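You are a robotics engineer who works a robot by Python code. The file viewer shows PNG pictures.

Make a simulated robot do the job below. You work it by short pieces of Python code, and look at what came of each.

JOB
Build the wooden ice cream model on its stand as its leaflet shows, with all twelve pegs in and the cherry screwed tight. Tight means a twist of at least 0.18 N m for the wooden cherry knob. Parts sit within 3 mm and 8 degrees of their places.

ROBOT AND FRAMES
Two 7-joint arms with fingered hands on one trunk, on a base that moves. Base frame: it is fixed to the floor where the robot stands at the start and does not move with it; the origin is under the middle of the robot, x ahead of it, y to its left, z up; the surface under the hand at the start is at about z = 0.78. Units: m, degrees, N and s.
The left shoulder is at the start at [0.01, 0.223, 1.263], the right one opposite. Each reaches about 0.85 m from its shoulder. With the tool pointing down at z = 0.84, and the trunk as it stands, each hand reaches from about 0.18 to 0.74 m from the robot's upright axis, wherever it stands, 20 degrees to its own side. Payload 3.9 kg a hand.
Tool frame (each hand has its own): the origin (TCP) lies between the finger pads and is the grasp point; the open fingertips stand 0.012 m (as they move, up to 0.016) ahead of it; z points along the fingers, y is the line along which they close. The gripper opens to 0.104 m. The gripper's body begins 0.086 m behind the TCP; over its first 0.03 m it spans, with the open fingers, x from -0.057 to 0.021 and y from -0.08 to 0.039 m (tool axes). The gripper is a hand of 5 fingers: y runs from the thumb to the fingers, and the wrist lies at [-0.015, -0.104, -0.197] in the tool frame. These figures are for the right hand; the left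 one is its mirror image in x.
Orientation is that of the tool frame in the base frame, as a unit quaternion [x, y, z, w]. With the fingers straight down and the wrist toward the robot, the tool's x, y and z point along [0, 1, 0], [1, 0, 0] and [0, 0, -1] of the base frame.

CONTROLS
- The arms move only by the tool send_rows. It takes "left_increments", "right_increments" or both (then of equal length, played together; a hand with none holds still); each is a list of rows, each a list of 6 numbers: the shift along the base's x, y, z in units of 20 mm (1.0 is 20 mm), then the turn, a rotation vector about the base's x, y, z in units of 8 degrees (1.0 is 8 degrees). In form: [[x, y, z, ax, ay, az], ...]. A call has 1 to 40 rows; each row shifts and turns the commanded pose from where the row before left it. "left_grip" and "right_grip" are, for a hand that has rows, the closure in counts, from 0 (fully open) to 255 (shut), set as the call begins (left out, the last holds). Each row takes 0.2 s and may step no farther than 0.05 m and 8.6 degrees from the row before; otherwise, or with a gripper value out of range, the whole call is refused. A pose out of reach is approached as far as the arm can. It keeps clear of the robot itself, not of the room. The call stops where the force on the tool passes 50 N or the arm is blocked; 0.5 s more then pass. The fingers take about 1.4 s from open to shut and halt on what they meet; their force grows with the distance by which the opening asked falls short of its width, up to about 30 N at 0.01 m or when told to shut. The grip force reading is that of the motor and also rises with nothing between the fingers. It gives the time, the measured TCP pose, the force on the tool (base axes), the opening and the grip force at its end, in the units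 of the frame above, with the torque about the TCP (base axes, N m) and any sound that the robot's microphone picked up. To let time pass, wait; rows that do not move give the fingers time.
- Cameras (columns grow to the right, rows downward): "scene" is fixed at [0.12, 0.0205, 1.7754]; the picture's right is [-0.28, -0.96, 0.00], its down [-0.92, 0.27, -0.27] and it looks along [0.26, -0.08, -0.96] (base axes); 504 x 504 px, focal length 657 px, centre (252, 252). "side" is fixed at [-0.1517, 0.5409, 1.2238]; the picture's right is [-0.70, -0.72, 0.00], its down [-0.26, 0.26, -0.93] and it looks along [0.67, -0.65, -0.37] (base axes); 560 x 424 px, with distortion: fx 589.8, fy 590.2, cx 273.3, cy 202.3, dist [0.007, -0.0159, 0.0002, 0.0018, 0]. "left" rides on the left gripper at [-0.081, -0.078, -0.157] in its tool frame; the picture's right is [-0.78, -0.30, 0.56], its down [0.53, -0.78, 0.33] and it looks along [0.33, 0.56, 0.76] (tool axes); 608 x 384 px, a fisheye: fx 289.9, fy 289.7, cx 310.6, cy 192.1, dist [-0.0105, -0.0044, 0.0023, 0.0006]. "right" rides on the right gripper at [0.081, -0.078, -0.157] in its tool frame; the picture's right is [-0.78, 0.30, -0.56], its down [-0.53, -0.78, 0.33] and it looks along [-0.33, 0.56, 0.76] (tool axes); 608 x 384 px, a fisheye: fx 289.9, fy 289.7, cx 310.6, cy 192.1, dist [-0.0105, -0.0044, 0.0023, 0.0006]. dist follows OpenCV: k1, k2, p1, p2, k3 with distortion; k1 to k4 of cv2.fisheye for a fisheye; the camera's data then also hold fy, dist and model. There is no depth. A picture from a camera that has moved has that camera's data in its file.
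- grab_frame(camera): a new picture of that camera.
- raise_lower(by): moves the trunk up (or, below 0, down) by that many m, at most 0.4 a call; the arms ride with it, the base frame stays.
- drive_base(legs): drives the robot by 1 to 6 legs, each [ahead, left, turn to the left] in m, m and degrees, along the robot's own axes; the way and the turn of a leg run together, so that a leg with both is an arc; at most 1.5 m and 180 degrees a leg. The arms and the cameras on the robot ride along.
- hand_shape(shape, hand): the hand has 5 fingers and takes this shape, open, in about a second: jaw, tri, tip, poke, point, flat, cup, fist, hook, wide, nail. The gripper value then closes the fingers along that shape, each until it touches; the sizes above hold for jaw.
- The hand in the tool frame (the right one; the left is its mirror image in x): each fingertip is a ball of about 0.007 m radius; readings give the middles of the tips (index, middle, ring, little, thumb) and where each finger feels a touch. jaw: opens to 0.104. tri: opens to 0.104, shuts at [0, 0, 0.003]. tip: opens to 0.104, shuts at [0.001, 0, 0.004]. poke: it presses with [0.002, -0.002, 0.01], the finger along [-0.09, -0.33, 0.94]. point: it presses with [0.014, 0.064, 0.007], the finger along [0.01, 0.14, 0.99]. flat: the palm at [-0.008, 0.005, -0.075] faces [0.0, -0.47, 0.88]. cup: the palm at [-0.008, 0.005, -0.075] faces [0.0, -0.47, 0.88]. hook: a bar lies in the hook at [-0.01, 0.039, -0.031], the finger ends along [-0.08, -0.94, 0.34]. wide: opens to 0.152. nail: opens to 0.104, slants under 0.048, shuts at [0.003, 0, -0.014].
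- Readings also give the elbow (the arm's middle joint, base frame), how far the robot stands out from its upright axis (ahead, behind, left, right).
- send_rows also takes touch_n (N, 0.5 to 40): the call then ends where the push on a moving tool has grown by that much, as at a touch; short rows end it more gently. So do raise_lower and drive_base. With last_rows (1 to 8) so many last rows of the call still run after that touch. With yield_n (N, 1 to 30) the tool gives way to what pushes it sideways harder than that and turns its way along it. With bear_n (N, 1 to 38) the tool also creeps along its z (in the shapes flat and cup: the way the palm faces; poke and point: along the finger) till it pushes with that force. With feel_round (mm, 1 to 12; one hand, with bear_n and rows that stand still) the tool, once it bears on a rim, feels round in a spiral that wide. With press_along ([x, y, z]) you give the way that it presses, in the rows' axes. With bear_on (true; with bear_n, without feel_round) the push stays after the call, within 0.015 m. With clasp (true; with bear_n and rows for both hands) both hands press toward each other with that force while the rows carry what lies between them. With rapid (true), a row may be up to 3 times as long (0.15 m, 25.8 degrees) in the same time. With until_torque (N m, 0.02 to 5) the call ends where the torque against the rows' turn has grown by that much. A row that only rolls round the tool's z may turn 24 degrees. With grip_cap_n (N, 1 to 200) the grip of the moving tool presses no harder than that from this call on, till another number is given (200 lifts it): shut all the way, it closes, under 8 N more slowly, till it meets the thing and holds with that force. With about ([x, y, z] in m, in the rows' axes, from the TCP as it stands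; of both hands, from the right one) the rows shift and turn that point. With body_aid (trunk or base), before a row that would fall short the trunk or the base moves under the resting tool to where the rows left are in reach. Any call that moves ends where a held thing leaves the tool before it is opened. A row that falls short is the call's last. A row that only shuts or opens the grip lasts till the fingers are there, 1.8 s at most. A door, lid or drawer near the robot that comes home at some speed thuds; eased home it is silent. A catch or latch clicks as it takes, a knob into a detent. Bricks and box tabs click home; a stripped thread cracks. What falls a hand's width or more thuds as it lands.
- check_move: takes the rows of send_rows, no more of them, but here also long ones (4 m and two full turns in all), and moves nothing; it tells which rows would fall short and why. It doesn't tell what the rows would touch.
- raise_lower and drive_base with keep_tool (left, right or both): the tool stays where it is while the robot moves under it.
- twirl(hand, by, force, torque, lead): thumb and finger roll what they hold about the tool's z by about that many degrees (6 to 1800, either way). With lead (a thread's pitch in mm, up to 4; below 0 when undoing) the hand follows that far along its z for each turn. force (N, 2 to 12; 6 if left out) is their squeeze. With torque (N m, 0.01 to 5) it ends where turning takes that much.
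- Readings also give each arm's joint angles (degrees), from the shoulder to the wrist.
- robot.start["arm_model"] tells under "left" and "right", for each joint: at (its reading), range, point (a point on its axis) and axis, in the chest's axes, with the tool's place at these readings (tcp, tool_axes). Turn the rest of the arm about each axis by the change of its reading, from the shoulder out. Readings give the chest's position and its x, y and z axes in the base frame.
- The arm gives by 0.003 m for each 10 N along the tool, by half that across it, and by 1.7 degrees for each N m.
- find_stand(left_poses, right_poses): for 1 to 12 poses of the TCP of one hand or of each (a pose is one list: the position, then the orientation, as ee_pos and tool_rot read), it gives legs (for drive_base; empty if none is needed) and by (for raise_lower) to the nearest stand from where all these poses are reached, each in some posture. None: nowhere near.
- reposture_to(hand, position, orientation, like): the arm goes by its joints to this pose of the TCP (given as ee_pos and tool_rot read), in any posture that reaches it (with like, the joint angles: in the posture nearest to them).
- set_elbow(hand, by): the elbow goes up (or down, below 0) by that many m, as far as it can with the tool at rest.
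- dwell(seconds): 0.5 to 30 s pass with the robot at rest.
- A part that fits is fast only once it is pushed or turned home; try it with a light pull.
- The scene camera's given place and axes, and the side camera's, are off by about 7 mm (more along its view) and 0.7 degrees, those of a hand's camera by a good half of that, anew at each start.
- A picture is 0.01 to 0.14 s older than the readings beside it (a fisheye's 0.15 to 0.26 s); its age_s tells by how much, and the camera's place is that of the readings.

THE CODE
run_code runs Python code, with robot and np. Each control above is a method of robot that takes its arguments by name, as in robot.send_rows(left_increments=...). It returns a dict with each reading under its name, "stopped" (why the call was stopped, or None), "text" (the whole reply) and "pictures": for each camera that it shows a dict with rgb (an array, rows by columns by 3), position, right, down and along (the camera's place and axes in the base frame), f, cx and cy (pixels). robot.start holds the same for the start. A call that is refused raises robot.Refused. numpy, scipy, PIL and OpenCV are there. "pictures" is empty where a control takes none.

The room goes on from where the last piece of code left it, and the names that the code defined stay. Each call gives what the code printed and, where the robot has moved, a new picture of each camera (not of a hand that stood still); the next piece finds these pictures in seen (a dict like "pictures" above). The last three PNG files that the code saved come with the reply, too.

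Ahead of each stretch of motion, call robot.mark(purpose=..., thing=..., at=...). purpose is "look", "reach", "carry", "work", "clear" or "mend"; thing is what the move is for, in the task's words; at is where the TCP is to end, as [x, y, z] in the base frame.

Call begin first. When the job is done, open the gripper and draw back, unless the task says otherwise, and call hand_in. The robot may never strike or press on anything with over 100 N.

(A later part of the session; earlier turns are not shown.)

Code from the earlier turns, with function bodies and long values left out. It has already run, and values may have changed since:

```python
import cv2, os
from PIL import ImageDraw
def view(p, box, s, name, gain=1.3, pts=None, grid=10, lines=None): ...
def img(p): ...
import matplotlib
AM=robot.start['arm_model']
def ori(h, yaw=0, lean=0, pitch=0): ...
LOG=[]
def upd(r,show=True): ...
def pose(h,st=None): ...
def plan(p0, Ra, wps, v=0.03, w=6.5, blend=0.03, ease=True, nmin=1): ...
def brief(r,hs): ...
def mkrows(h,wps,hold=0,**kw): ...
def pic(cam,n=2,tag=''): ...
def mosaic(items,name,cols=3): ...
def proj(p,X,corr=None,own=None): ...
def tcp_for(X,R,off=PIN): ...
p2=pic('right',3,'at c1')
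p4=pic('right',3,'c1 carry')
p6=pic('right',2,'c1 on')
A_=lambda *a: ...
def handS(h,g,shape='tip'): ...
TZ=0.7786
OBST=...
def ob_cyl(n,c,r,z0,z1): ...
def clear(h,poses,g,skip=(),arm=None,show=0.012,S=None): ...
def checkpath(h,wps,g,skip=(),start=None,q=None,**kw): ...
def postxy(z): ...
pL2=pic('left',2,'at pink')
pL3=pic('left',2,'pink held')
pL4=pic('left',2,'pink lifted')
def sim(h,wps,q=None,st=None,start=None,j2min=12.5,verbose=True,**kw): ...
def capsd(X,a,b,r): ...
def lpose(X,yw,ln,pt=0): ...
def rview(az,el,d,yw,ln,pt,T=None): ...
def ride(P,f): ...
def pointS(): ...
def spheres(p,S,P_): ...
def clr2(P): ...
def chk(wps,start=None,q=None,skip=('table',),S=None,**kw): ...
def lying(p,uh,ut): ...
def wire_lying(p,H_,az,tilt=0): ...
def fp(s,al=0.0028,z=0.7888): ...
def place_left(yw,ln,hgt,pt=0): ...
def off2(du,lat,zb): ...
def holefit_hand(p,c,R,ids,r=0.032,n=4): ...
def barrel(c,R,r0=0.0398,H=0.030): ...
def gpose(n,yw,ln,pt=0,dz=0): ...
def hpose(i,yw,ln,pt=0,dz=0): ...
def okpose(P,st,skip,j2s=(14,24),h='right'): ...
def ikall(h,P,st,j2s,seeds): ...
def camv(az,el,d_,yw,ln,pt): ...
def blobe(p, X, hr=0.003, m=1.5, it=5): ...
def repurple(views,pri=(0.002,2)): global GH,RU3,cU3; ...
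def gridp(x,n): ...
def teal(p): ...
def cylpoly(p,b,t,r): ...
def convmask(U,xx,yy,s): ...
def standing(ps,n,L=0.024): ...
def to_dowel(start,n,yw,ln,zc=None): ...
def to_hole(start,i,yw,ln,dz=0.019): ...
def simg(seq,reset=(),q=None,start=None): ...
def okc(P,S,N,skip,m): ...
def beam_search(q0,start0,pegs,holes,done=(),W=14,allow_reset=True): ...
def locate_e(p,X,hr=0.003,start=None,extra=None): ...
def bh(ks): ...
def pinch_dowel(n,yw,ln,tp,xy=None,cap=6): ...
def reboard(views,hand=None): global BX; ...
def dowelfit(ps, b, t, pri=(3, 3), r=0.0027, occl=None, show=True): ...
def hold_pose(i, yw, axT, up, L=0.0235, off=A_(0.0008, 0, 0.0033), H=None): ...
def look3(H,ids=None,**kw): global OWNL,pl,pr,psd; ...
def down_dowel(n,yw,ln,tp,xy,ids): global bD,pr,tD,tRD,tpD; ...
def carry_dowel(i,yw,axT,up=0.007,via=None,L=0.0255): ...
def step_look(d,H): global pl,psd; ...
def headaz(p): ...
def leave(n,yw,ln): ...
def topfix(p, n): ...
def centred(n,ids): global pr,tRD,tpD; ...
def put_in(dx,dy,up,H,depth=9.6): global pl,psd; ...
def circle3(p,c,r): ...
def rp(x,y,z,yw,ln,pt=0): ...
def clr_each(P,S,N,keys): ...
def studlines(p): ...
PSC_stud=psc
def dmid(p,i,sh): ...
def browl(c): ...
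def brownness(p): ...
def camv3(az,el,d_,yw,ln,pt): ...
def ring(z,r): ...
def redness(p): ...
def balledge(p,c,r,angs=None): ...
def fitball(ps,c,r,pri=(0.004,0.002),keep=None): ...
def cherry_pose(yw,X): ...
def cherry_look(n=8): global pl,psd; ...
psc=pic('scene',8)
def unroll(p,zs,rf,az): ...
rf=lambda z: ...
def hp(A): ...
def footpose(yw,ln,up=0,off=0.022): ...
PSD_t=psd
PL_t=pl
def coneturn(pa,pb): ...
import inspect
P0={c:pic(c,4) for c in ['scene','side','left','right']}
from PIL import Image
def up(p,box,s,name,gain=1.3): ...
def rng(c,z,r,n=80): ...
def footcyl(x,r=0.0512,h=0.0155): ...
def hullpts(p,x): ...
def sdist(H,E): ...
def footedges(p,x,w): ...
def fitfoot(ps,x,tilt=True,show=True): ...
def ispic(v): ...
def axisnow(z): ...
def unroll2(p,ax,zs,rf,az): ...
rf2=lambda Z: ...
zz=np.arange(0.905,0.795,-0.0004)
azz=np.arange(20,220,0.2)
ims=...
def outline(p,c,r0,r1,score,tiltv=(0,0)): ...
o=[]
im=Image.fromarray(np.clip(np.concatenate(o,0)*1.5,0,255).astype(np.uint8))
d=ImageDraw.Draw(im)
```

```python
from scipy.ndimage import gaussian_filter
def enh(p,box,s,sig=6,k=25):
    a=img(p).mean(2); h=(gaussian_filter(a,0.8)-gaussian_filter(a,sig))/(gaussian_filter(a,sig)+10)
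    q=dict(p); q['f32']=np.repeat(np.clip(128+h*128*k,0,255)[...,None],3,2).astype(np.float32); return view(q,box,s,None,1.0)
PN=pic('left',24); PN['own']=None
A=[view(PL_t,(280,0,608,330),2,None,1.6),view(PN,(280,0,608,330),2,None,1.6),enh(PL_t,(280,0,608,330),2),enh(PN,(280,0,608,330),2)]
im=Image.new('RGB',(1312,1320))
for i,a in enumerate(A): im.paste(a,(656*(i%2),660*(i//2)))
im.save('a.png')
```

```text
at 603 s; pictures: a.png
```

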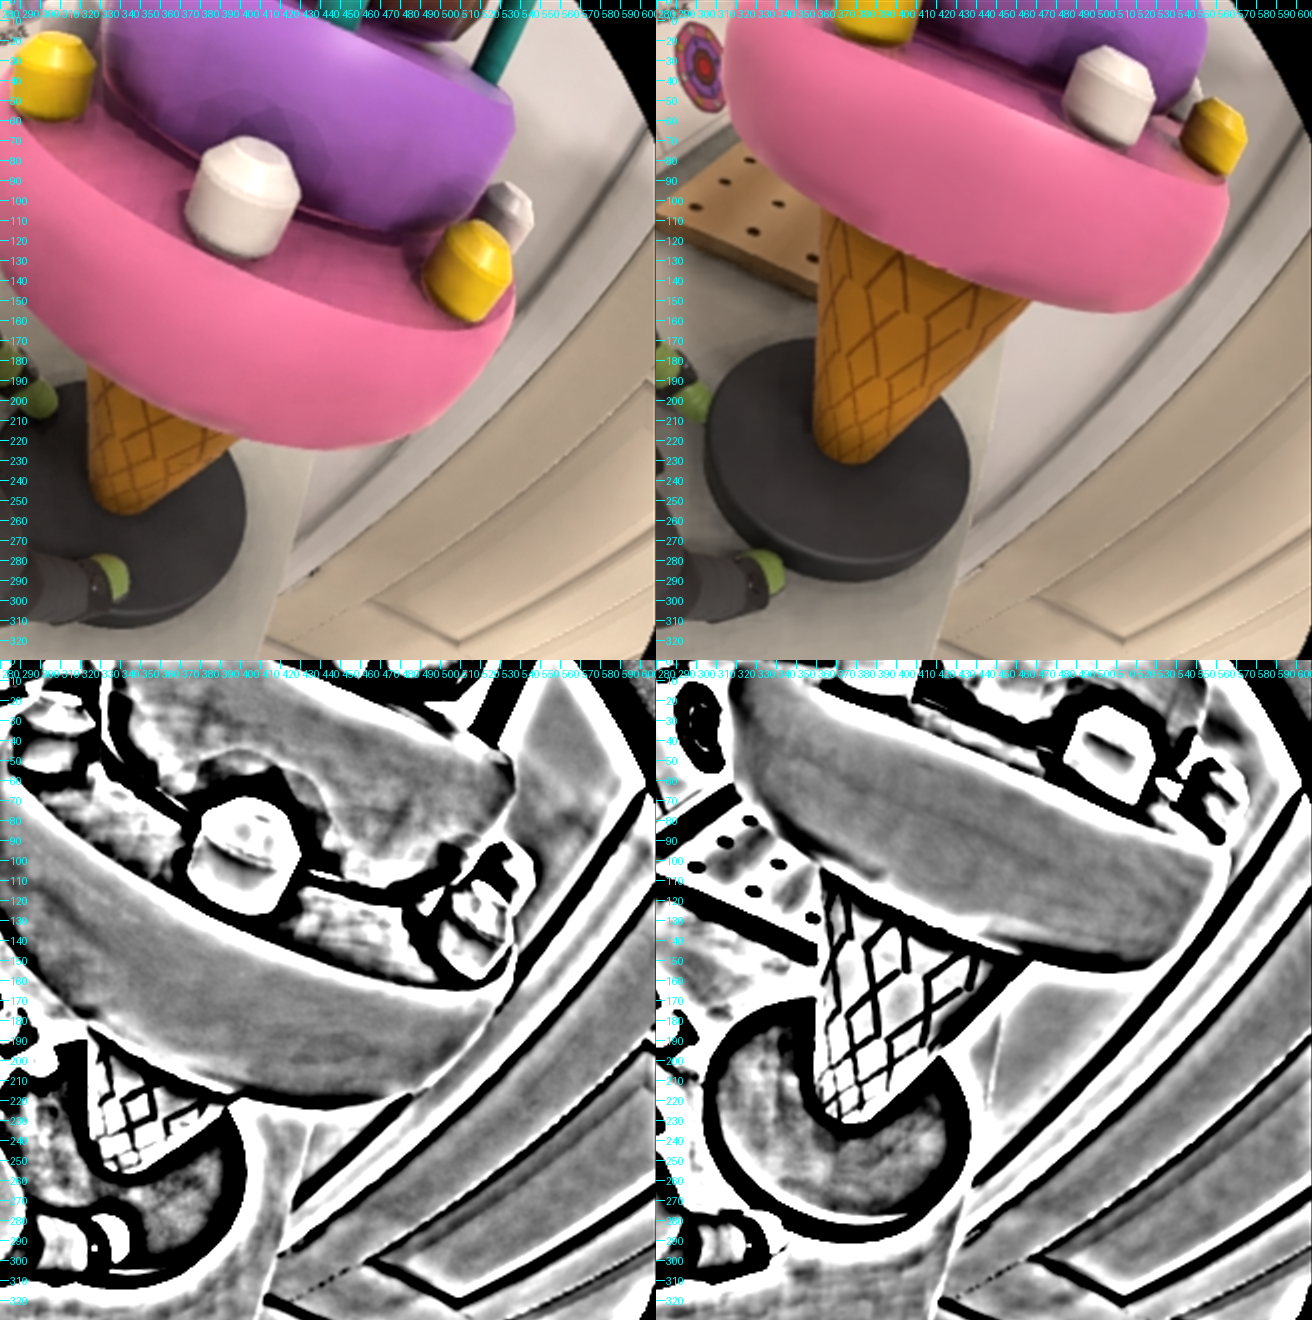

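```python
def rectz(p,c,r,n=400,tv=(0,0)):
    g=np.linspace(r,-r,n); Xg,Yg=np.meshgrid(g,g,indexing='ij'); X=np.stack([Xg,Yg,-(Xg*tv[0]+Yg*tv[1])],-1)+c
    U=proj(p,X.reshape(-1,3)).reshape(n,n,2).astype(np.float32); return cv2.remap(img(p).astype(np.float32),U[...,0],U[...,1],cv2.INTER_CUBIC)
def enh2(I,k=20):
    a=I.mean(2); m=(a<70)&(a>5); w=gaussian_filter(m*1.,14)+1e-6; bg=gaussian_filter(a*m,14)/w; return np.clip(128+128*k*(gaussian_filter(a,1.5)-bg)/(bg+5),0,255)*m
T=[]
for p in (pL2,pL3,pL4,PL_t,p2,p4,p6): T.append(enh2(rectz(p,postxy(0.7945),0.055),8))
T.append(enh2(rectz(PN,axisnow(0.7945)+[0,0,0.0025],0.055,tv=(0.052,0)),8))
Image.fromarray(np.vstack([np.hstack(T[:4]),np.hstack(T[4:])]).astype(np.uint8)).save('a.png')
o=[]
for p,ax,tv in ((psc,postxy,(0,0)),(P0['scene'],axisnow,(0.052,-0.005))):
    az,rr,I=outline(p,ax(0.988),0.018,0.034,None,tv); o.append(cv2.resize(I.transpose(1,0,2)[::-1].copy(),(1080,180)))
im=Image.fromarray(np.clip(np.concatenate(o,0)*1.7,0,255).astype(np.uint8)); d=ImageDraw.Draw(im)
for a in range(0,360,20): d.text((a*3,0),str(a),fill=(0,255,255))
im.save('b.png')
```

```text
at 603 s; pictures: a.png, b.png
```

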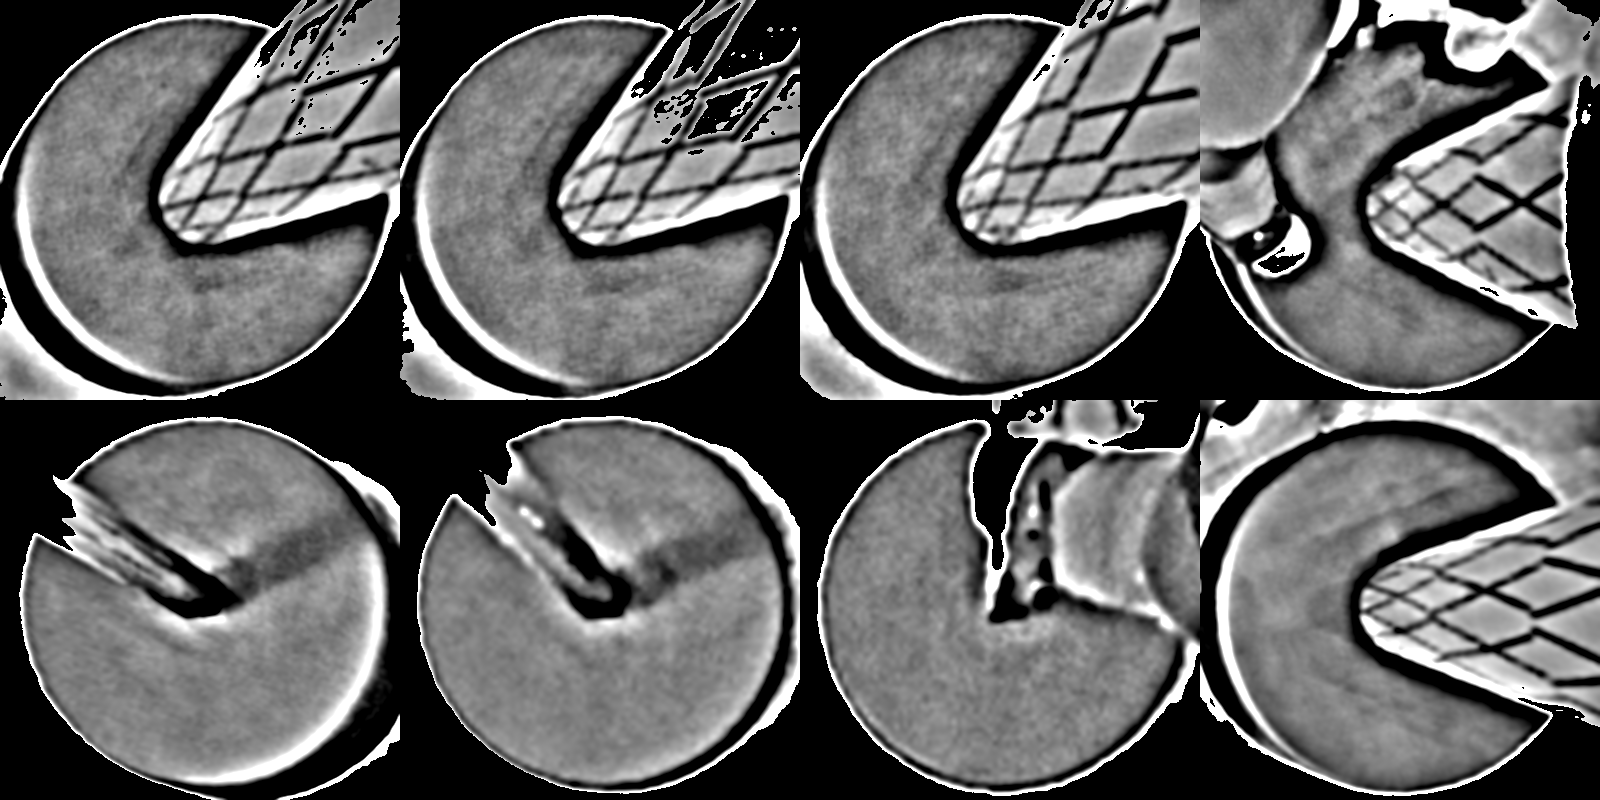

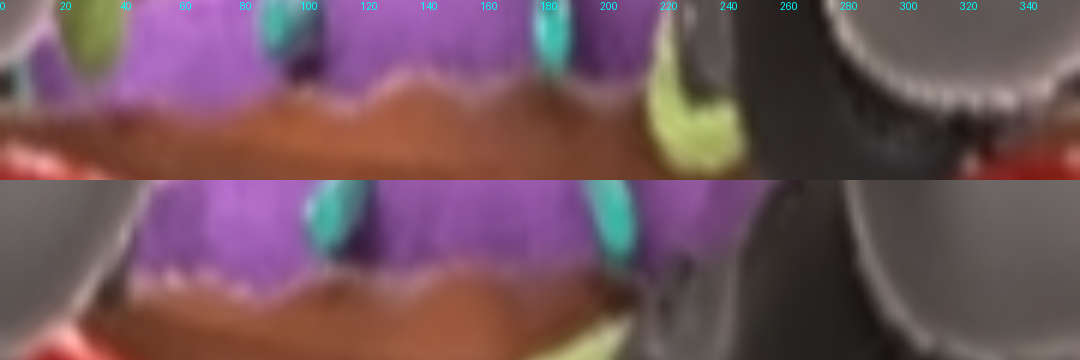

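```python
print('\n'.join(l for l in LOG[-1].get('text','').split('\n') if not l.startswith(('left_','chest','stands','trunk'))))
SN=pic('side',24)
def enh3(p,box,s,k=10):
    a=img(p).mean(2); h=(gaussian_filter(a,0.5)-gaussian_filter(a,2.5))/(gaussian_filter(a,2.5)+10)
    q=dict(p); q['f32']=np.repeat(np.clip(128+h*128*k,0,255)[...,None],3,2).astype(np.float32); return view(q,box,s,None,1.0)
A=[view(PSD_t,(255,130,360,240),6,None,1.6),view(SN,(268,124,373,234),6,None,1.6),enh3(PSD_t,(255,130,360,240),6,20),enh3(SN,(268,124,373,234),6,20)]
im=Image.new('RGB',(1260,1320))
for i,a in enumerate(A): im.paste(a,(630*(i%2),660*(i//2)))
im.save('a.png')
```

```text
t: 602.1
right_ee_pos: [0.3637, -0.017, 1.0116]
right_tool_rot: [0.262, 0.964, 0.032, -0.023]
right_ft_force: [-3.8, 0.2, 3.9]
right_ft_torque: [-0.1, 0.07, -0.1]
right_finger_gap: 0.0423
right_grasp_force: 0.1
right_shape: tip
right_fingertips: [[0.0003, 0.0288, 0.0042], [-0.009, -0.004, -0.0474], [-0.0251, -0.0077, -0.0551], [-0.0355, -0.0079, -0.0617], [0.0026, -0.0284, 0.0033]]
right_touch: [-, -, -, -, [0.0008, -0.0287, 0.0067]]
right_joint angles: [27.1, 38.6, -16.2, 117.2, 71.1, -88.4, -17.6]
right_elbow: [0.1112, -0.2659, 1.043]
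robot x, y, heading: [-0.0346, 0.1595, 0.1]
stops so far: 1
fingers rolled: 166.0
strokes: 5
stopped: it turns too hard, or the strokes slip, at about 0.23 N m
at 603 s; pictures: a.png
```

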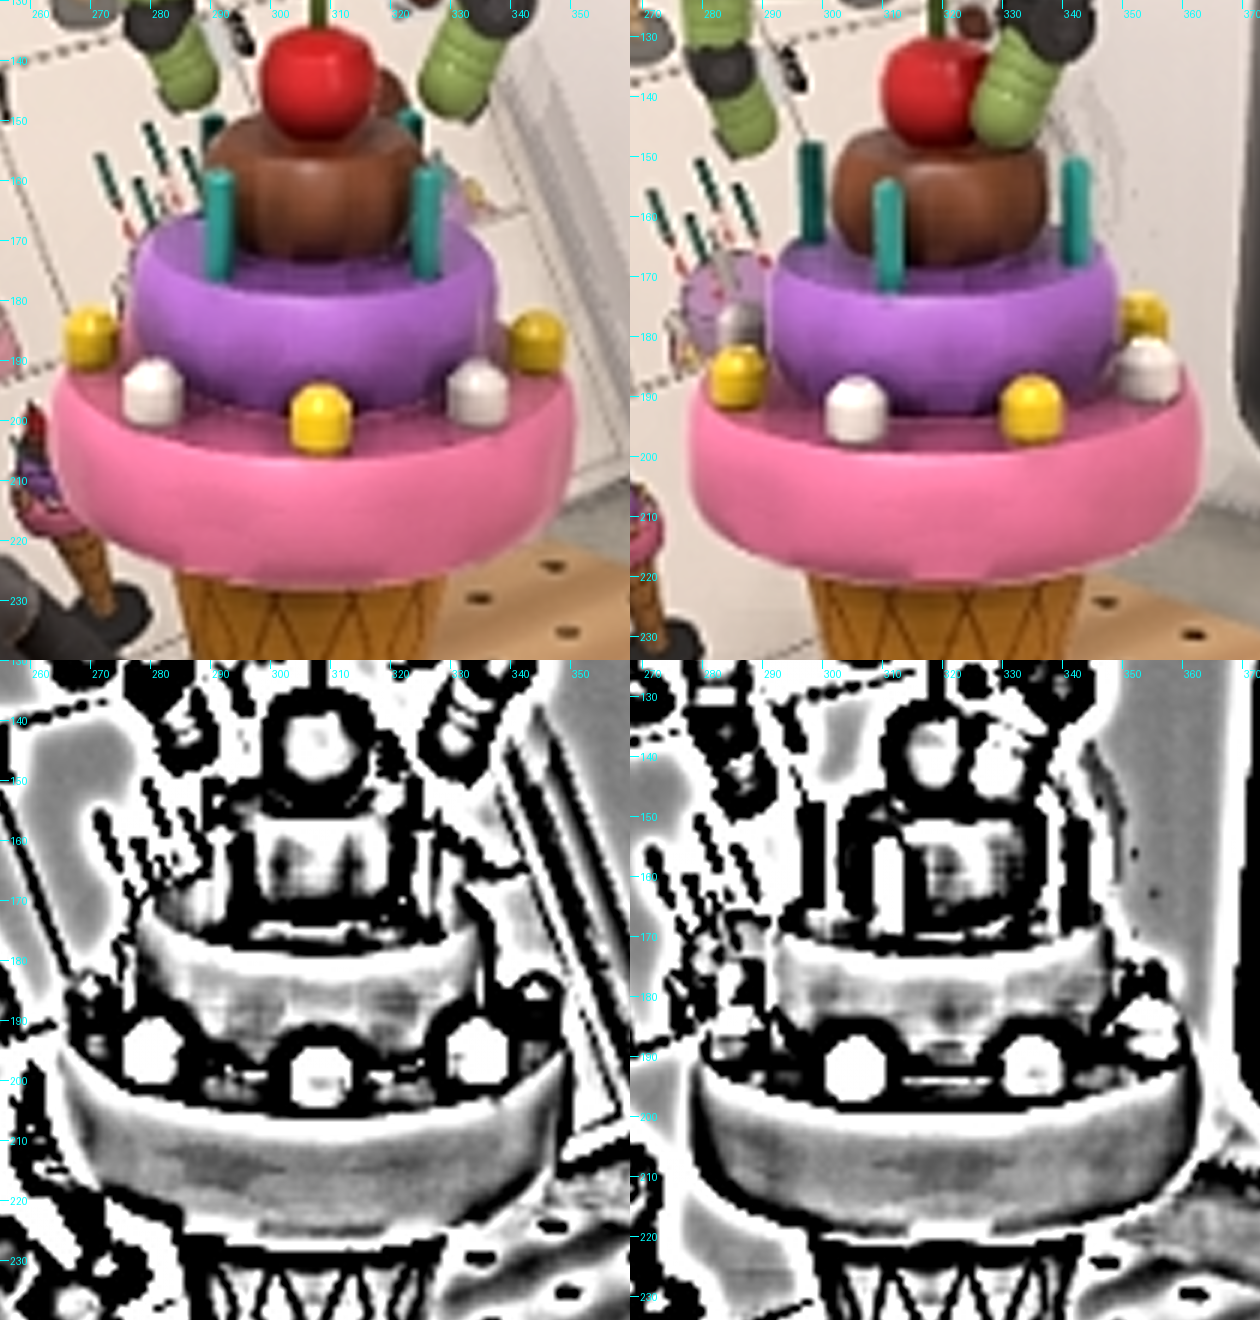

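```python
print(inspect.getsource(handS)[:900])
g=robot.grab_frame(camera='side'); print([k for k in g.keys()])
print(AM['left']['range'],AM['right']['range'])
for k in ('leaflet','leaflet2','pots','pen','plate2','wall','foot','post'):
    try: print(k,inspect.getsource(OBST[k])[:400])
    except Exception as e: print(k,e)
shp=[(L['t'],L.get('right_shape'),L['right_fingertips'],L['right_finger_gap'],L['right_grasp_force']) for L in LOG if L.get('right_shape')=='tri' and 'right_fingertips' in L]
print(len(shp),shp[:6])
print(set(L.get('right_shape') for L in LOG),set(L.get('left_shape') for L in LOG))
```

```text
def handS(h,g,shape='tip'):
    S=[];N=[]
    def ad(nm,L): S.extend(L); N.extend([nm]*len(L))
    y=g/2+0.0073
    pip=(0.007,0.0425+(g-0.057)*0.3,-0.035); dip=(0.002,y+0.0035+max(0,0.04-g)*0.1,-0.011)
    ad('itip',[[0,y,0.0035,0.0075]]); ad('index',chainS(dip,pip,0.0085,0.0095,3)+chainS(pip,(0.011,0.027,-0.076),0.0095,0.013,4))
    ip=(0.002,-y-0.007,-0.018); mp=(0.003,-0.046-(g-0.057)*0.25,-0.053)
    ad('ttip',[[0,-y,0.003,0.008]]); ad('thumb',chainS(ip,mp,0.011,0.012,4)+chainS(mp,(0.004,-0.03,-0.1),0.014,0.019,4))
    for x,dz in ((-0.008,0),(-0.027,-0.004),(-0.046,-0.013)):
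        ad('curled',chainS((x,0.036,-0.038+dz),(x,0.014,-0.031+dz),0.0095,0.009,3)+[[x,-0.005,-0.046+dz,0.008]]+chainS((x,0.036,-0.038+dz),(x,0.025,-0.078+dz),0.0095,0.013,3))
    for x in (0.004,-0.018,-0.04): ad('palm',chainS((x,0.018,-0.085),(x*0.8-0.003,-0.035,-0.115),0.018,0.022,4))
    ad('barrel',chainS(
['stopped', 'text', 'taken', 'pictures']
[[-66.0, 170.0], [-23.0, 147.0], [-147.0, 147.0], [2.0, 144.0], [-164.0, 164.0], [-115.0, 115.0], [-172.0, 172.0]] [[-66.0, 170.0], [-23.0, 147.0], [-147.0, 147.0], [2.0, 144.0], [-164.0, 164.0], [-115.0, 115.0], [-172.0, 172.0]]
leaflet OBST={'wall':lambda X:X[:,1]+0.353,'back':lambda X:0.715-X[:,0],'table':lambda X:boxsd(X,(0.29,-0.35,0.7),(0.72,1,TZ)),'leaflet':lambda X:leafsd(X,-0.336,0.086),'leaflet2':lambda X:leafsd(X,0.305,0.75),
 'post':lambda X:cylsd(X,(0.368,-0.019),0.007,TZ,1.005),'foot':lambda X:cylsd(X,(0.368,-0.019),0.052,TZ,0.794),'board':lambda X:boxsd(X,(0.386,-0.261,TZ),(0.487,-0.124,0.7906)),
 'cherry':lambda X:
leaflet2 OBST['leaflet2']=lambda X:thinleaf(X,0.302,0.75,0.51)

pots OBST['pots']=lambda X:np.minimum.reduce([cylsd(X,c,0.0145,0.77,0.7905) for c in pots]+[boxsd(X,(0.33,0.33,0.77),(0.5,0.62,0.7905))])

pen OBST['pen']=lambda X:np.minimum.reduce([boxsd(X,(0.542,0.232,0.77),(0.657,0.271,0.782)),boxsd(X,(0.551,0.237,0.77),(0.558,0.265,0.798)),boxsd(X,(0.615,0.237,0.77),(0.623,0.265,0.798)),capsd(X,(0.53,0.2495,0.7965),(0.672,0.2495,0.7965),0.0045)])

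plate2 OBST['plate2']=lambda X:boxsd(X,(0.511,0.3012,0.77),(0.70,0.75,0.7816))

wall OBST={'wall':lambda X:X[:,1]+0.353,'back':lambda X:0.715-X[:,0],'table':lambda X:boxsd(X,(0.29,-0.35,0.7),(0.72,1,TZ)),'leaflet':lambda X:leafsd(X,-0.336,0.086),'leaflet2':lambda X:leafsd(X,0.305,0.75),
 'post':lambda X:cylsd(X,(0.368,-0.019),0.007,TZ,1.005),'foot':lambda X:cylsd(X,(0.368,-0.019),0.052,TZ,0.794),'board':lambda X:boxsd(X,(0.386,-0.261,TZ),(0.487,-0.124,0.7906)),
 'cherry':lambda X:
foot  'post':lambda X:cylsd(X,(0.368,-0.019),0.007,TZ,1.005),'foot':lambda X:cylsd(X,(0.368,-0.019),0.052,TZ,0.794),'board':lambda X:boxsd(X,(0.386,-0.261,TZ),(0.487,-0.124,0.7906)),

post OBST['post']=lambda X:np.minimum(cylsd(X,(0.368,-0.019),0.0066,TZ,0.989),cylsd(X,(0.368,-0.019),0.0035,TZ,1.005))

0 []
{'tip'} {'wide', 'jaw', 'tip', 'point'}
at 603 s; pictures: none, as the robot has not moved
```

```python
def setmodel(c,turn):
    c=np.array(c[:2],float)
    for k in ['post','foot','cone','cone2','pink','purple','brown','cherry','stem']+['peg%d'%i for i in range(8)]+['d%d'%i for i in range(4)]: OBST.pop(k,None)
    ob_cyl('foot',c,0.0518,TZ,0.7945)
    OBST['cone']=lambda X:np.maximum((np.hypot(X[:,0]-c[0],X[:,1]-c[1])-(0.0145+(np.clip(X[:,2],0.7945,0.909)-0.7945)*0.135))*0.99,X[:,2]-0.909)
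    ob_cyl('pink',c,0.063,0.909,0.939); ob_cyl('purple',c,0.042,0.939,0.9692); ob_cyl('brown',c,0.0265,0.9692,0.9955); ob_cyl('cherry',c,0.0133,0.9955,1.019); ob_cyl('stem',c,0.002,1.019,1.032)
    for i in range(8): a=np.radians(turn+45*i); ob_cyl('peg%d'%i,c+0.0502*np.array([np.cos(a),np.sin(a)]),0.0073,0.939,0.9535)
    for i in range(4): a=np.radians(turn+90*i); ob_cyl('d%d'%i,c+0.032*np.array([np.cos(a),np.sin(a)]),0.003,0.9692,0.9928)
def handT(h,g):
    S,N=handS('right',g); k=np.ones(len(S),bool); cur=np.where(N=='curled')[0]; k[cur[:7]]=False
    I=S[(N=='index')|(N=='itip')].copy(); I1=I.copy(); I1[:,0]+=np.interp(-I[:,2],[0,0.076],[0.007,0]); I2=I.copy(); I2[:,0]-=np.interp(-I[:,2],[0,0.076],[0.010,0.019])
    k&=~((N=='index')|(N=='itip')); S=np.vstack([S[k],I1,I2]); N=np.concatenate([N[k],['index']*len(I),['middle']*len(I)])
    if h=='left': S[:,0]*=-1
    return S,N
CN=A_(0.3533,-0.0388,0); setmodel(CN,20); OBST.pop('hand',None)
def conepose(c,z,yw,ln,back=0,pt=0):
    R=ori('left',yw,ln,pt); a=R[:,2].copy(); a[2]=0; a/=np.linalg.norm(a); return tcp_for(A_(c[0],c[1],z)-a*back,R),R
for yw in (-45,-30,-15):
  for ln in (55,65,75):
    for z in (0.835,0.85):
        P=conepose(CN,z,yw,ln); q,o=sim('left',[conepose(CN,z,yw,ln,0.04),P],verbose=False); print(yw,ln,z,np.round(q),np.round(o[-1][1][3],2),end=' ')
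        clear('left',[P],0.046,skip=('cone',),arm=[o[-1]],S=handT('left',0.046),show=0.02)
```

```text
-45 55 0.835 [ 48.   2. -80.  53. 120. -37. -18.] [0.22 0.37 1.05]    clear: [('pink', 2.9, 'palm', 0)]
-45 55 0.85 [ 49.   4. -81.  56. 119. -36. -14.] [0.23 0.38 1.05]    clear: [('pink', -8.3, 'index', 0)]
-45 65 0.835 [ 44.  -2. -72.  41. 128. -47. -28.] [0.21 0.35 1.03]    clear: [('foot', 13.7, 'curled', 0), ('pink', 18.9, 'index', 0)]
-45 65 0.85 [ 45.   0. -73.  46. 128. -45. -25.] [0.21 0.36 1.04]    clear: [('pink', 5.2, 'index', 0)]
-45 75 0.835 [ 44. -11. -64.  19. 135. -61. -39.] [0.2  0.3  1.04]    clear: [('foot', 2.5, 'curled', 0), ('table', 15.3, 'curled', 0)]
-45 75 0.85 [ 43.  -6. -66.  30. 134. -57. -33.] [0.2  0.33 1.04]    clear: [('foot', 15.7, 'curled', 0), ('pink', 19.0, 'index', 0)]
-30 55 0.835 [ 51.   9. -94.  69. 111. -11.   8.] [0.23 0.41 1.06]    clear: [('pink', 2.9, 'palm', 0)]
-30 55 0.85 [ 55.  10. -98.  72. 110.  -8.  14.] [0.24 0.42 1.08]    clear: [('pink', -8.3, 'index', 0), ('peg1', 18.2, 'palm', 0)]
-30 65 0.835 [ 39.   7. -75.  61. 124. -24. -16.] [0.19 0.4  1.01]    clear: [('foot', 13.7, 'curled', 0), ('pink', 18.9, 'index', 0)]
-30 65 0.85 [ 41.   9. -77.  65. 122. -22. -11.] [0.19 0.41 1.02]    clear: [('pink', 5.2, 'index', 0)]
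-30 75 0.835 [ 38.   4. -75.  51. 148. -32. -36.] [0.18 0.39 1.01]    clear: [('foot', 2.5, 'curled', 0), ('table', 15.3, 'curled', 0)]
-30 75 0.85 [ 36.   5. -70.  56. 138. -31. -28.] [0.17 0.39 1.  ]    clear: [('foot', 15.7, 'curled', 0), ('pink', 19.0, 'index', 0)]
-15 55 0.835 [  71.    1. -131.   79.  140.   28.   19.] [0.28 0.37 1.15]    clear: [('pink', 2.9, 'palm', 0)]
-15 55 0.85 [  74.    1. -132.   82.  143.   29.   18.] [0.29 0.37 1.16]    clear: [('pink', -8.3, 'index', 0), ('peg1', 19.0, 'palm', 0)]
-15 65 0.835 [ 44.  12. -92.  74. 122.   6.   2.] [0.2  0.43 1.03]    clear: [('foot', 13.7, 'curled', 0), ('pink', 18.9, 'index', 0)]
-15 65 0.85 [  50.   12. -100.   77.  124.   11.    8.] [0.22 0.43 1.05]    clear: [('pink', 5.2, 'index', 0)]
-15 75 0.835 [ 25.   6. -63.  66. 129. -15. -26.] [0.12 0.4  0.97]    clear: [('foot', 2.5, 'curled', 0), ('table', 15.3, 'curled', 0)]
-15 75 0.85 [ 27.   9. -66.  70. 127. -12. -20.] [0.13 0.41 0.98]    clear: [('foot', 15.7, 'curled', 0), ('pink', 19.0, 'index', 0)]
at 603 s; pictures: none, as the robot has not moved
```

```python
pL,RL=pose('left'); pR,RR=pose('right')
ZG=0.839; YG,LG=-38,67
wl=[(pL+A_(0.003,0.003,0.006),RL),conepose(CN,ZG,YG,LG,0.052)]
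wr=[(pR+A_(-0.012,-0.002,0.002),RR)]
checkpath('left',wl,0.054,skip=('table','foot'),blend=0.005)
clear('left',plan(pL,RL,wl,v=0.004,blend=0.005)[3:],0.054)
sim('right',wr)
print('open tri at pregrip'); clear('left',[wl[-1]],0.104,S=handT('left',0.104),show=0.02); clear('right',[wr[-1]],0.104,S=handT('right',0.104),show=0.02)
rr=mkrows('right',wr,nmin=10); rl=[[0,0,0.04,0,0,0]]*4+mkrows('left',[(wl[0][0]-A_(0,0,0.0032),RL),(wl[1][0]-A_(0,0,0.0032),wl[1][1])],v=0.012,w=4,blend=0.005)
print(len(rr),len(rl)); print(np.round(rl,2)); print(np.round(rr,2))
```

```text
sim end q [ 43.   4. -68.  45. 130. -45. -27.] elbow [0.203 0.387 1.029] | min elbow edge y 0.315 at x 0.22 min wrist y 0.182 limit margin [109  25  67  43  34  70 145]
   clear: ('cone', 34)
   clear: [('foot', 3.5, 'itip', 0), ('table', 10.0, 'curled', 0)]
sim end q [ 25.  39. -15. 119.  71. -88. -17.] elbow [ 0.102 -0.269  1.041] | min elbow edge y -0.343 at x 0.10 min wrist y -0.131 limit margin [ 91  62 132  25  93  27 155]
open tri at pregrip
   clear: ('table', 28)
   clear: [('brown', 13.6, 'ttip', 0), ('d2', 14.7, 'ttip', 0)]
10 12
[[ 0.    0.    0.04  0.    0.    0.  ]
 [ 0.    0.    0.04  0.    0.    0.  ]
 [ 0.    0.    0.04  0.    0.    0.  ]
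 [ 0.    0.    0.04  0.    0.    0.  ]
 [ 0.11  0.12  0.16 -0.05  0.05  0.02]
 [ 0.02  0.05  0.36 -0.3   0.27  0.12]
 [-0.02  0.02  0.36 -0.33  0.3   0.14]
 [-0.02  0.02  0.36 -0.33  0.3   0.14]
 [-0.02  0.02  0.36 -0.33  0.3   0.14]
 [-0.02  0.02  0.36 -0.33  0.3   0.14]
 [-0.01  0.01  0.25 -0.23  0.21  0.1 ]
 [-0.01  0.01  0.13 -0.12  0.11  0.05]]
[[-0.04 -0.01  0.01 -0.    0.   -0.  ]
 [-0.07 -0.01  0.01  0.    0.    0.  ]
 [-0.07 -0.01  0.01  0.    0.    0.  ]
 [-0.07 -0.01  0.01  0.    0.    0.  ]
 [-0.07 -0.01  0.01  0.    0.    0.  ]
 [-0.07 -0.01  0.01  0.    0.    0.  ]
 [-0.07 -0.01  0.01  0.    0.    0.  ]
 [-0.07 -0.01  0.01  0.    0.    0.  ]
 [-0.05 -0.01  0.01  0.    0.    0.  ]
 [-0.02 -0.    0.    0.    0.    0.  ]]
at 603 s; pictures: none, as the robot has not moved
```

```python
rr=mkrows('right',[(pR+A_(-0.0145,0.001,0.002),RR)],nmin=11)
n=max(len(rr),len(rl)); rr+=[[0.]*6]*(n-len(rr)); rl2=rl+[[0.]*6]*(n-len(rl))
c=robot.check_move(left_increments=rl2,right_increments=rr); print(c['text'][:200])
robot.mark(purpose='mend',thing='stand, tilted by the slip: let it settle and lift the hand off the table',at=[float(v) for v in wl[1][0]])
r=upd(robot.send_rows(left_increments=rl2,right_increments=rr),False); brief(r,['left','right'])
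P1={c:pic(c,6) for c in ['scene','side','left','right']}
xf=fitfoot([P1['side'],P1['scene']],[0.353,-0.038,0,0])
view(P1['side'],(240,100,400,320),5,'b.png',1.7)
```

```text
every row is in reach
left fingertips at the last pose, as now bent (base frame): [[0.41, -0.02, 0.834], [0.414, 0.044, 0.846], [0.42, 0.057, 0.834], [0.425, 0.065, 0.826], [0.355, 0.024, 0.836]]
righ
t 604.6 left [ 0.3863 -0.0008  0.7938] yaw/lean/pitch [-44.19  47.99   0.17] F [-0.4, 0.3, 0.7] T [0.04, 0.0, -0.02] gap 0.0589 gf 0.1 
   q [47.5, 2.2, -78.6, 45.5, 118.5, -38.2, -25.0] elbow [0.2219, 0.3732, 1.043] stopped stopped in row 8 (left hand): the held thing left the tool; the commanded pose is now the measured one
t 604.6 right [ 0.3553 -0.0166  1.0109] yaw/lean/pitch [59.86  3.61 -2.83] F [-3.4, 1.1, -0.6] T [0.02, 0.01, -0.06] gap 0.0437 gf 0.0 
   q [25.8, 39.1, -15.9, 119.2, 71.2, -88.3, -16.7] elbow [0.11, -0.2655, 1.0405] stopped stopped in row 8 (left hand): the held thing left the tool; the commanded pose is now the measured one
   > right_touch: [-, -, -, -, [-0.0057, -0.0274, 0.0031]]
   > left joints allow a turn about the tool's z of: [20.0, -100.0]
   > right joints allow a turn about the tool's z of: [80.0, -180.0]
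   > stops so far: 1
   > stopped in row 8 (left hand): the held thing left the tool; the commanded pose is now the measured one
foot [ 0.3517 -0.038 ] tilt [1.3  0.52] [(63, 0.27), (43, 0.03)]
at 605 s; pictures: scene, right, left, side, a.png, b.png
```

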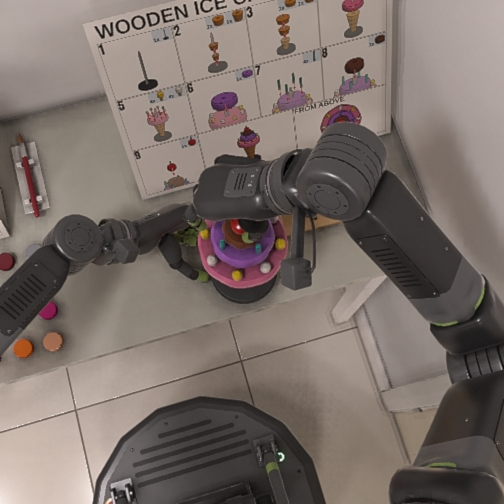

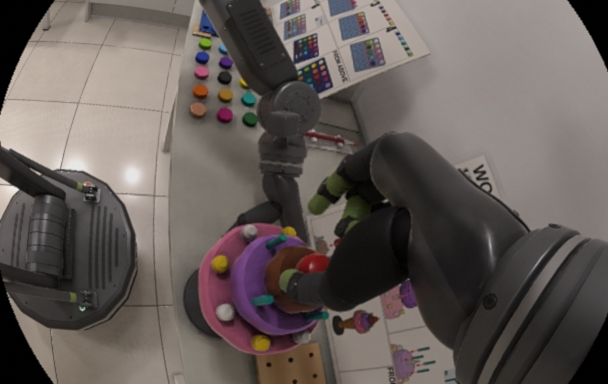

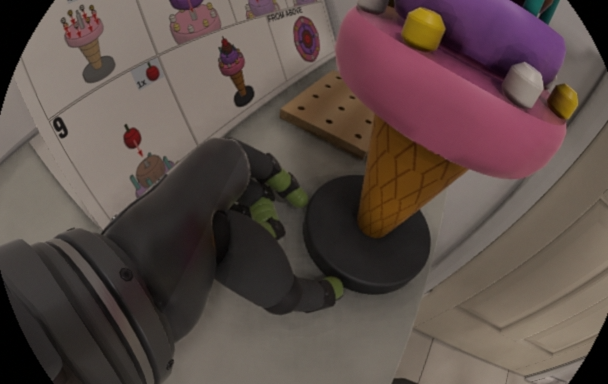

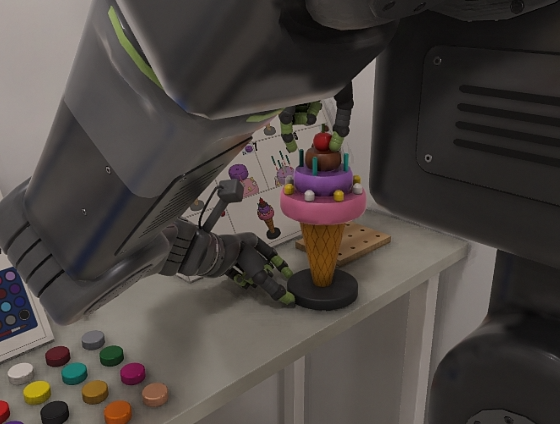

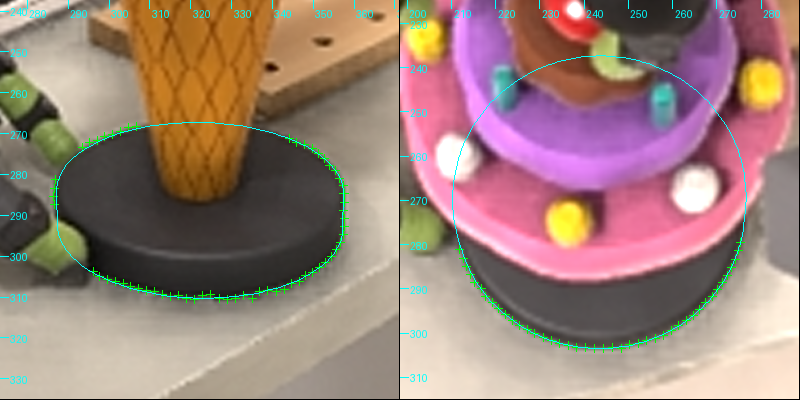

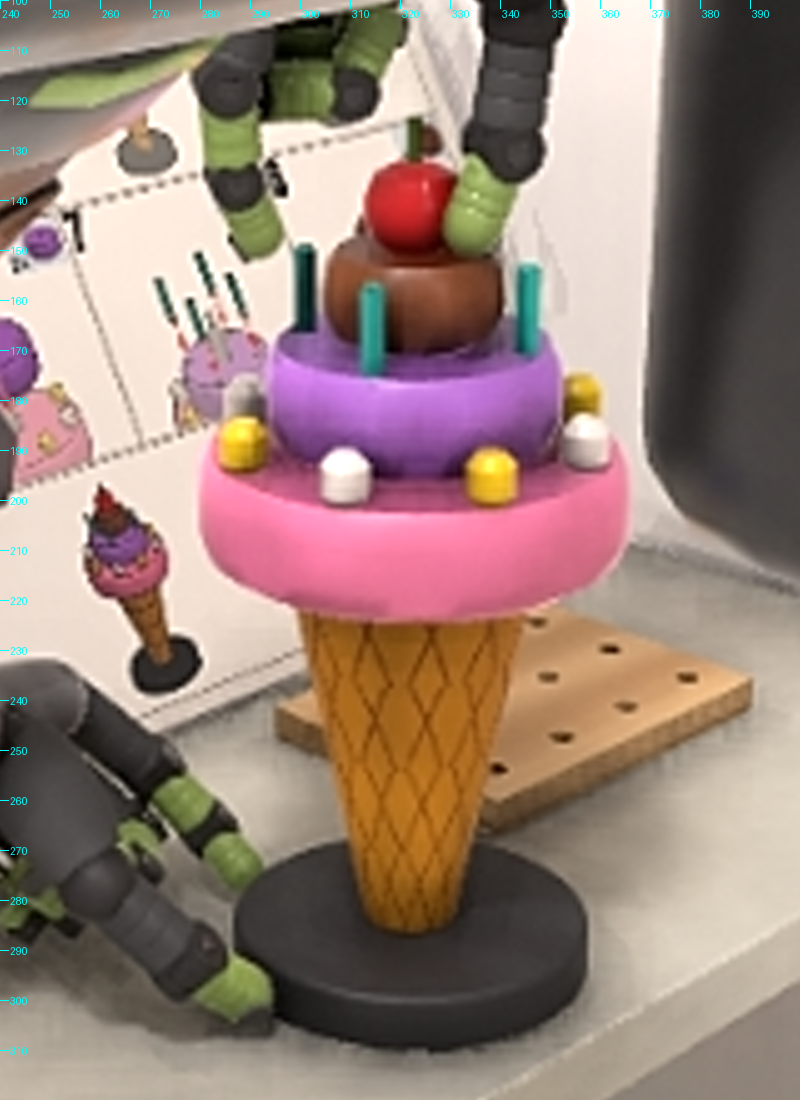

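```python
pL,RL=pose('left'); pR,RR=pose('right')
wl=[(pL+A_(0.002,0.002,0.006),RL),conepose(CN,ZG,YG,LG,0.052)]
rr=mkrows('right',[(pR+A_(-0.009,0.001,0.001),RR)],nmin=8); rl=mkrows('left',wl,v=0.012,w=4,blend=0.005,nmin=8)
n=max(len(rr),len(rl)); rr+=[[0.]*6]*(n-len(rr)); rl+=[[0.]*6]*(n-len(rl))
robot.mark(purpose='mend',thing='stand, tilted by the slip: let it settle and lift the hand off the table',at=[float(v) for v in wl[1][0]])
r=upd(robot.send_rows(left_increments=rl,right_increments=rr),False); brief(r,['left','right'])
P1={c:pic(c,6) for c in ['scene','side','left','right']}
xf=fitfoot([P1['side'],P1['scene']],[0.353,-0.038,0,0])
view(P1['side'],(240,100,400,320),5,'b.png',1.7)
```

```text
t 607.4 left [0.3903 0.0085 0.8428] yaw/lean/pitch [-38.07  66.59  -0.42] F [-0.5, 0.0, 0.4] T [0.02, 0.01, 0.03] gap 0.059 gf 0.1 
   q [42.2, 5.4, -67.5, 48.1, 128.2, -44.1, -25.8] elbow [0.2016, 0.3948, 1.0258] stopped None
t 607.4 right [ 0.3468 -0.0125  1.0134] yaw/lean/pitch [59.76  3.39 -2.88] F [-0.4, 0.6, -0.4] T [0.01, 0.01, 0.03] gap 0.0436 gf 0.1 
   q [25.0, 39.5, -15.5, 121.3, 71.2, -88.4, -15.4] elbow [0.101, -0.2669, 1.0423] stopped None
   > right_touch: [-, -, -, -, [-0.0055, -0.0254, 0.0031]]
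   > left joints allow a turn about the tool's z of: [20.0, -100.0]
   > right joints allow a turn about the tool's z of: [70.0, -180.0]
   > stops so far: 1
foot [ 0.3516 -0.0376] tilt [-0.34  0.4 ] [(73, 0.24), (39, 0.24)]
at 607 s; pictures: scene, right, left, side, a.png, b.png
```

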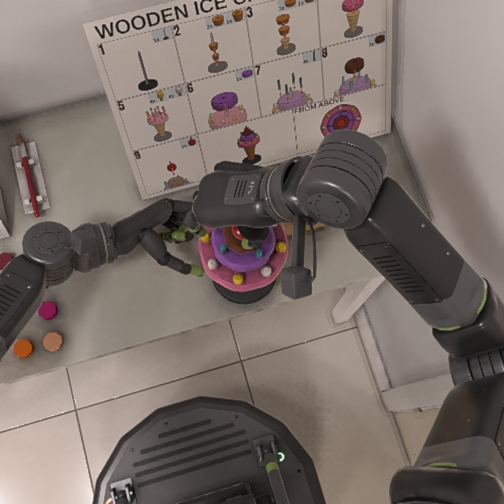

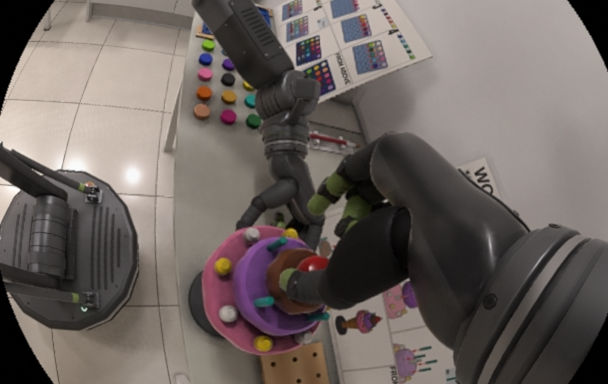

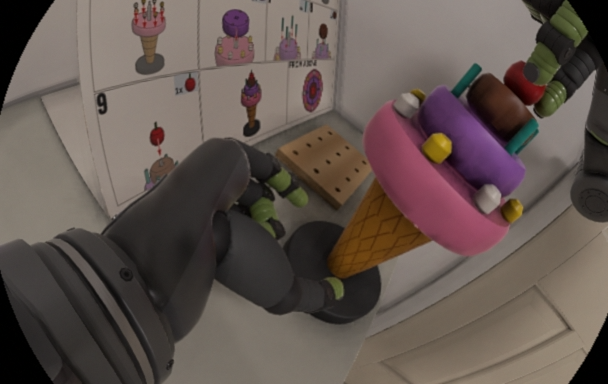

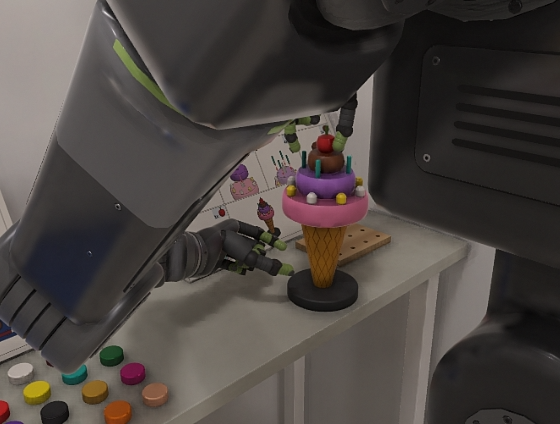

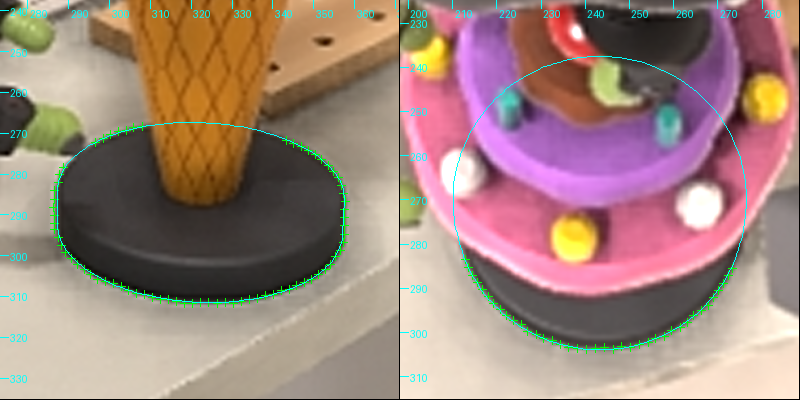

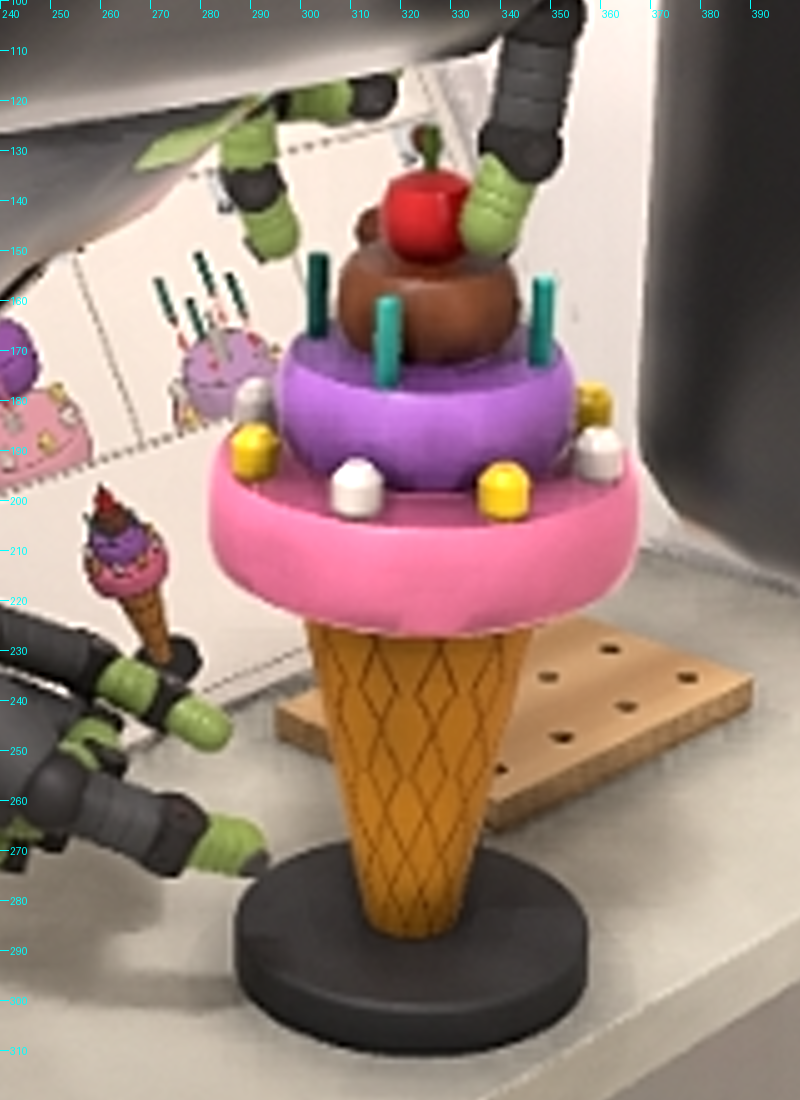

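```python
CN=A_(0.3525,-0.0386,0); setmodel(CN,20)
robot.mark(purpose='reach',thing='cone (to steady the stand) and cherry',at=[float(v) for v in conepose(CN,ZG,YG,LG)[0]])
r=upd(robot.hand_shape(shape='tri',hand='right'),False); print(r['right_fingertips'],r['right_finger_gap'],r['right_ft_force'],r.get('right_touch'),r['stopped'])
r=upd(robot.hand_shape(shape='tri',hand='left'),False); print(r['left_fingertips'],r['left_finger_gap'],r['left_ft_force'],r.get('left_touch'),r['stopped']); brief(r,['left','right'])
P2={c:pic(c,8) for c in ['scene','side','left','right']}
xf=fitfoot([P2['side'],P2['scene']],[0.352,-0.038,0,0],tilt=False,show=False)
view(P2['side'],(240,100,400,320),5,'b.png',1.7); view(P2['left'],(200,0,608,384),2.6,'a.png',1.6); view(P2['scene'],(190,200,295,295),9,'c.png',1.5)
```

```text
[[0.0076, 0.0561, 0.0047], [-0.0086, 0.0515, 0.0047], [-0.0251, -0.0077, -0.0551], [-0.0355, -0.0079, -0.0617], [-0.0005, -0.0593, 0.0023]] 0.0993 [-0.4, -0.7, -0.1] None None
[[-0.0069, 0.0551, 0.0038], [0.0095, 0.057, 0.0033], [0.0246, -0.0061, -0.0562], [0.0371, -0.0084, -0.0621], [-0.0005, -0.057, 0.0021]] 0.0946 [0.3, 0.8, 0.7] None None
t 609.2 left [0.3903 0.0085 0.8428] yaw/lean/pitch [-38.07  66.59  -0.42] F [0.3, 0.8, 0.7] T [-0.01, 0.01, 0.0] gap 0.0946 gf 0.0 
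   q [42.2, 5.4, -67.5, 48.2, 128.2, -44.1, -25.8] elbow [0.2016, 0.3948, 1.0258] stopped None
t 609.2 right [ 0.3468 -0.0126  1.0133] yaw/lean/pitch [59.75  3.5  -2.85] F [-0.3, -0.5, -0.4] T [-0.03, 0.0, 0.01] gap 0.103 gf 0.1 
   q [25.0, 39.5, -15.5, 121.3, 71.2, -88.4, -15.4] elbow [0.101, -0.2669, 1.0423] stopped None
   > stops so far: 1
foot [ 0.3517 -0.0378] tilt [-0.  0.] [(73, 0.25), (39, 0.24)]
at 612 s; pictures: scene, right, left, side, b.png, a.png, c.png
```

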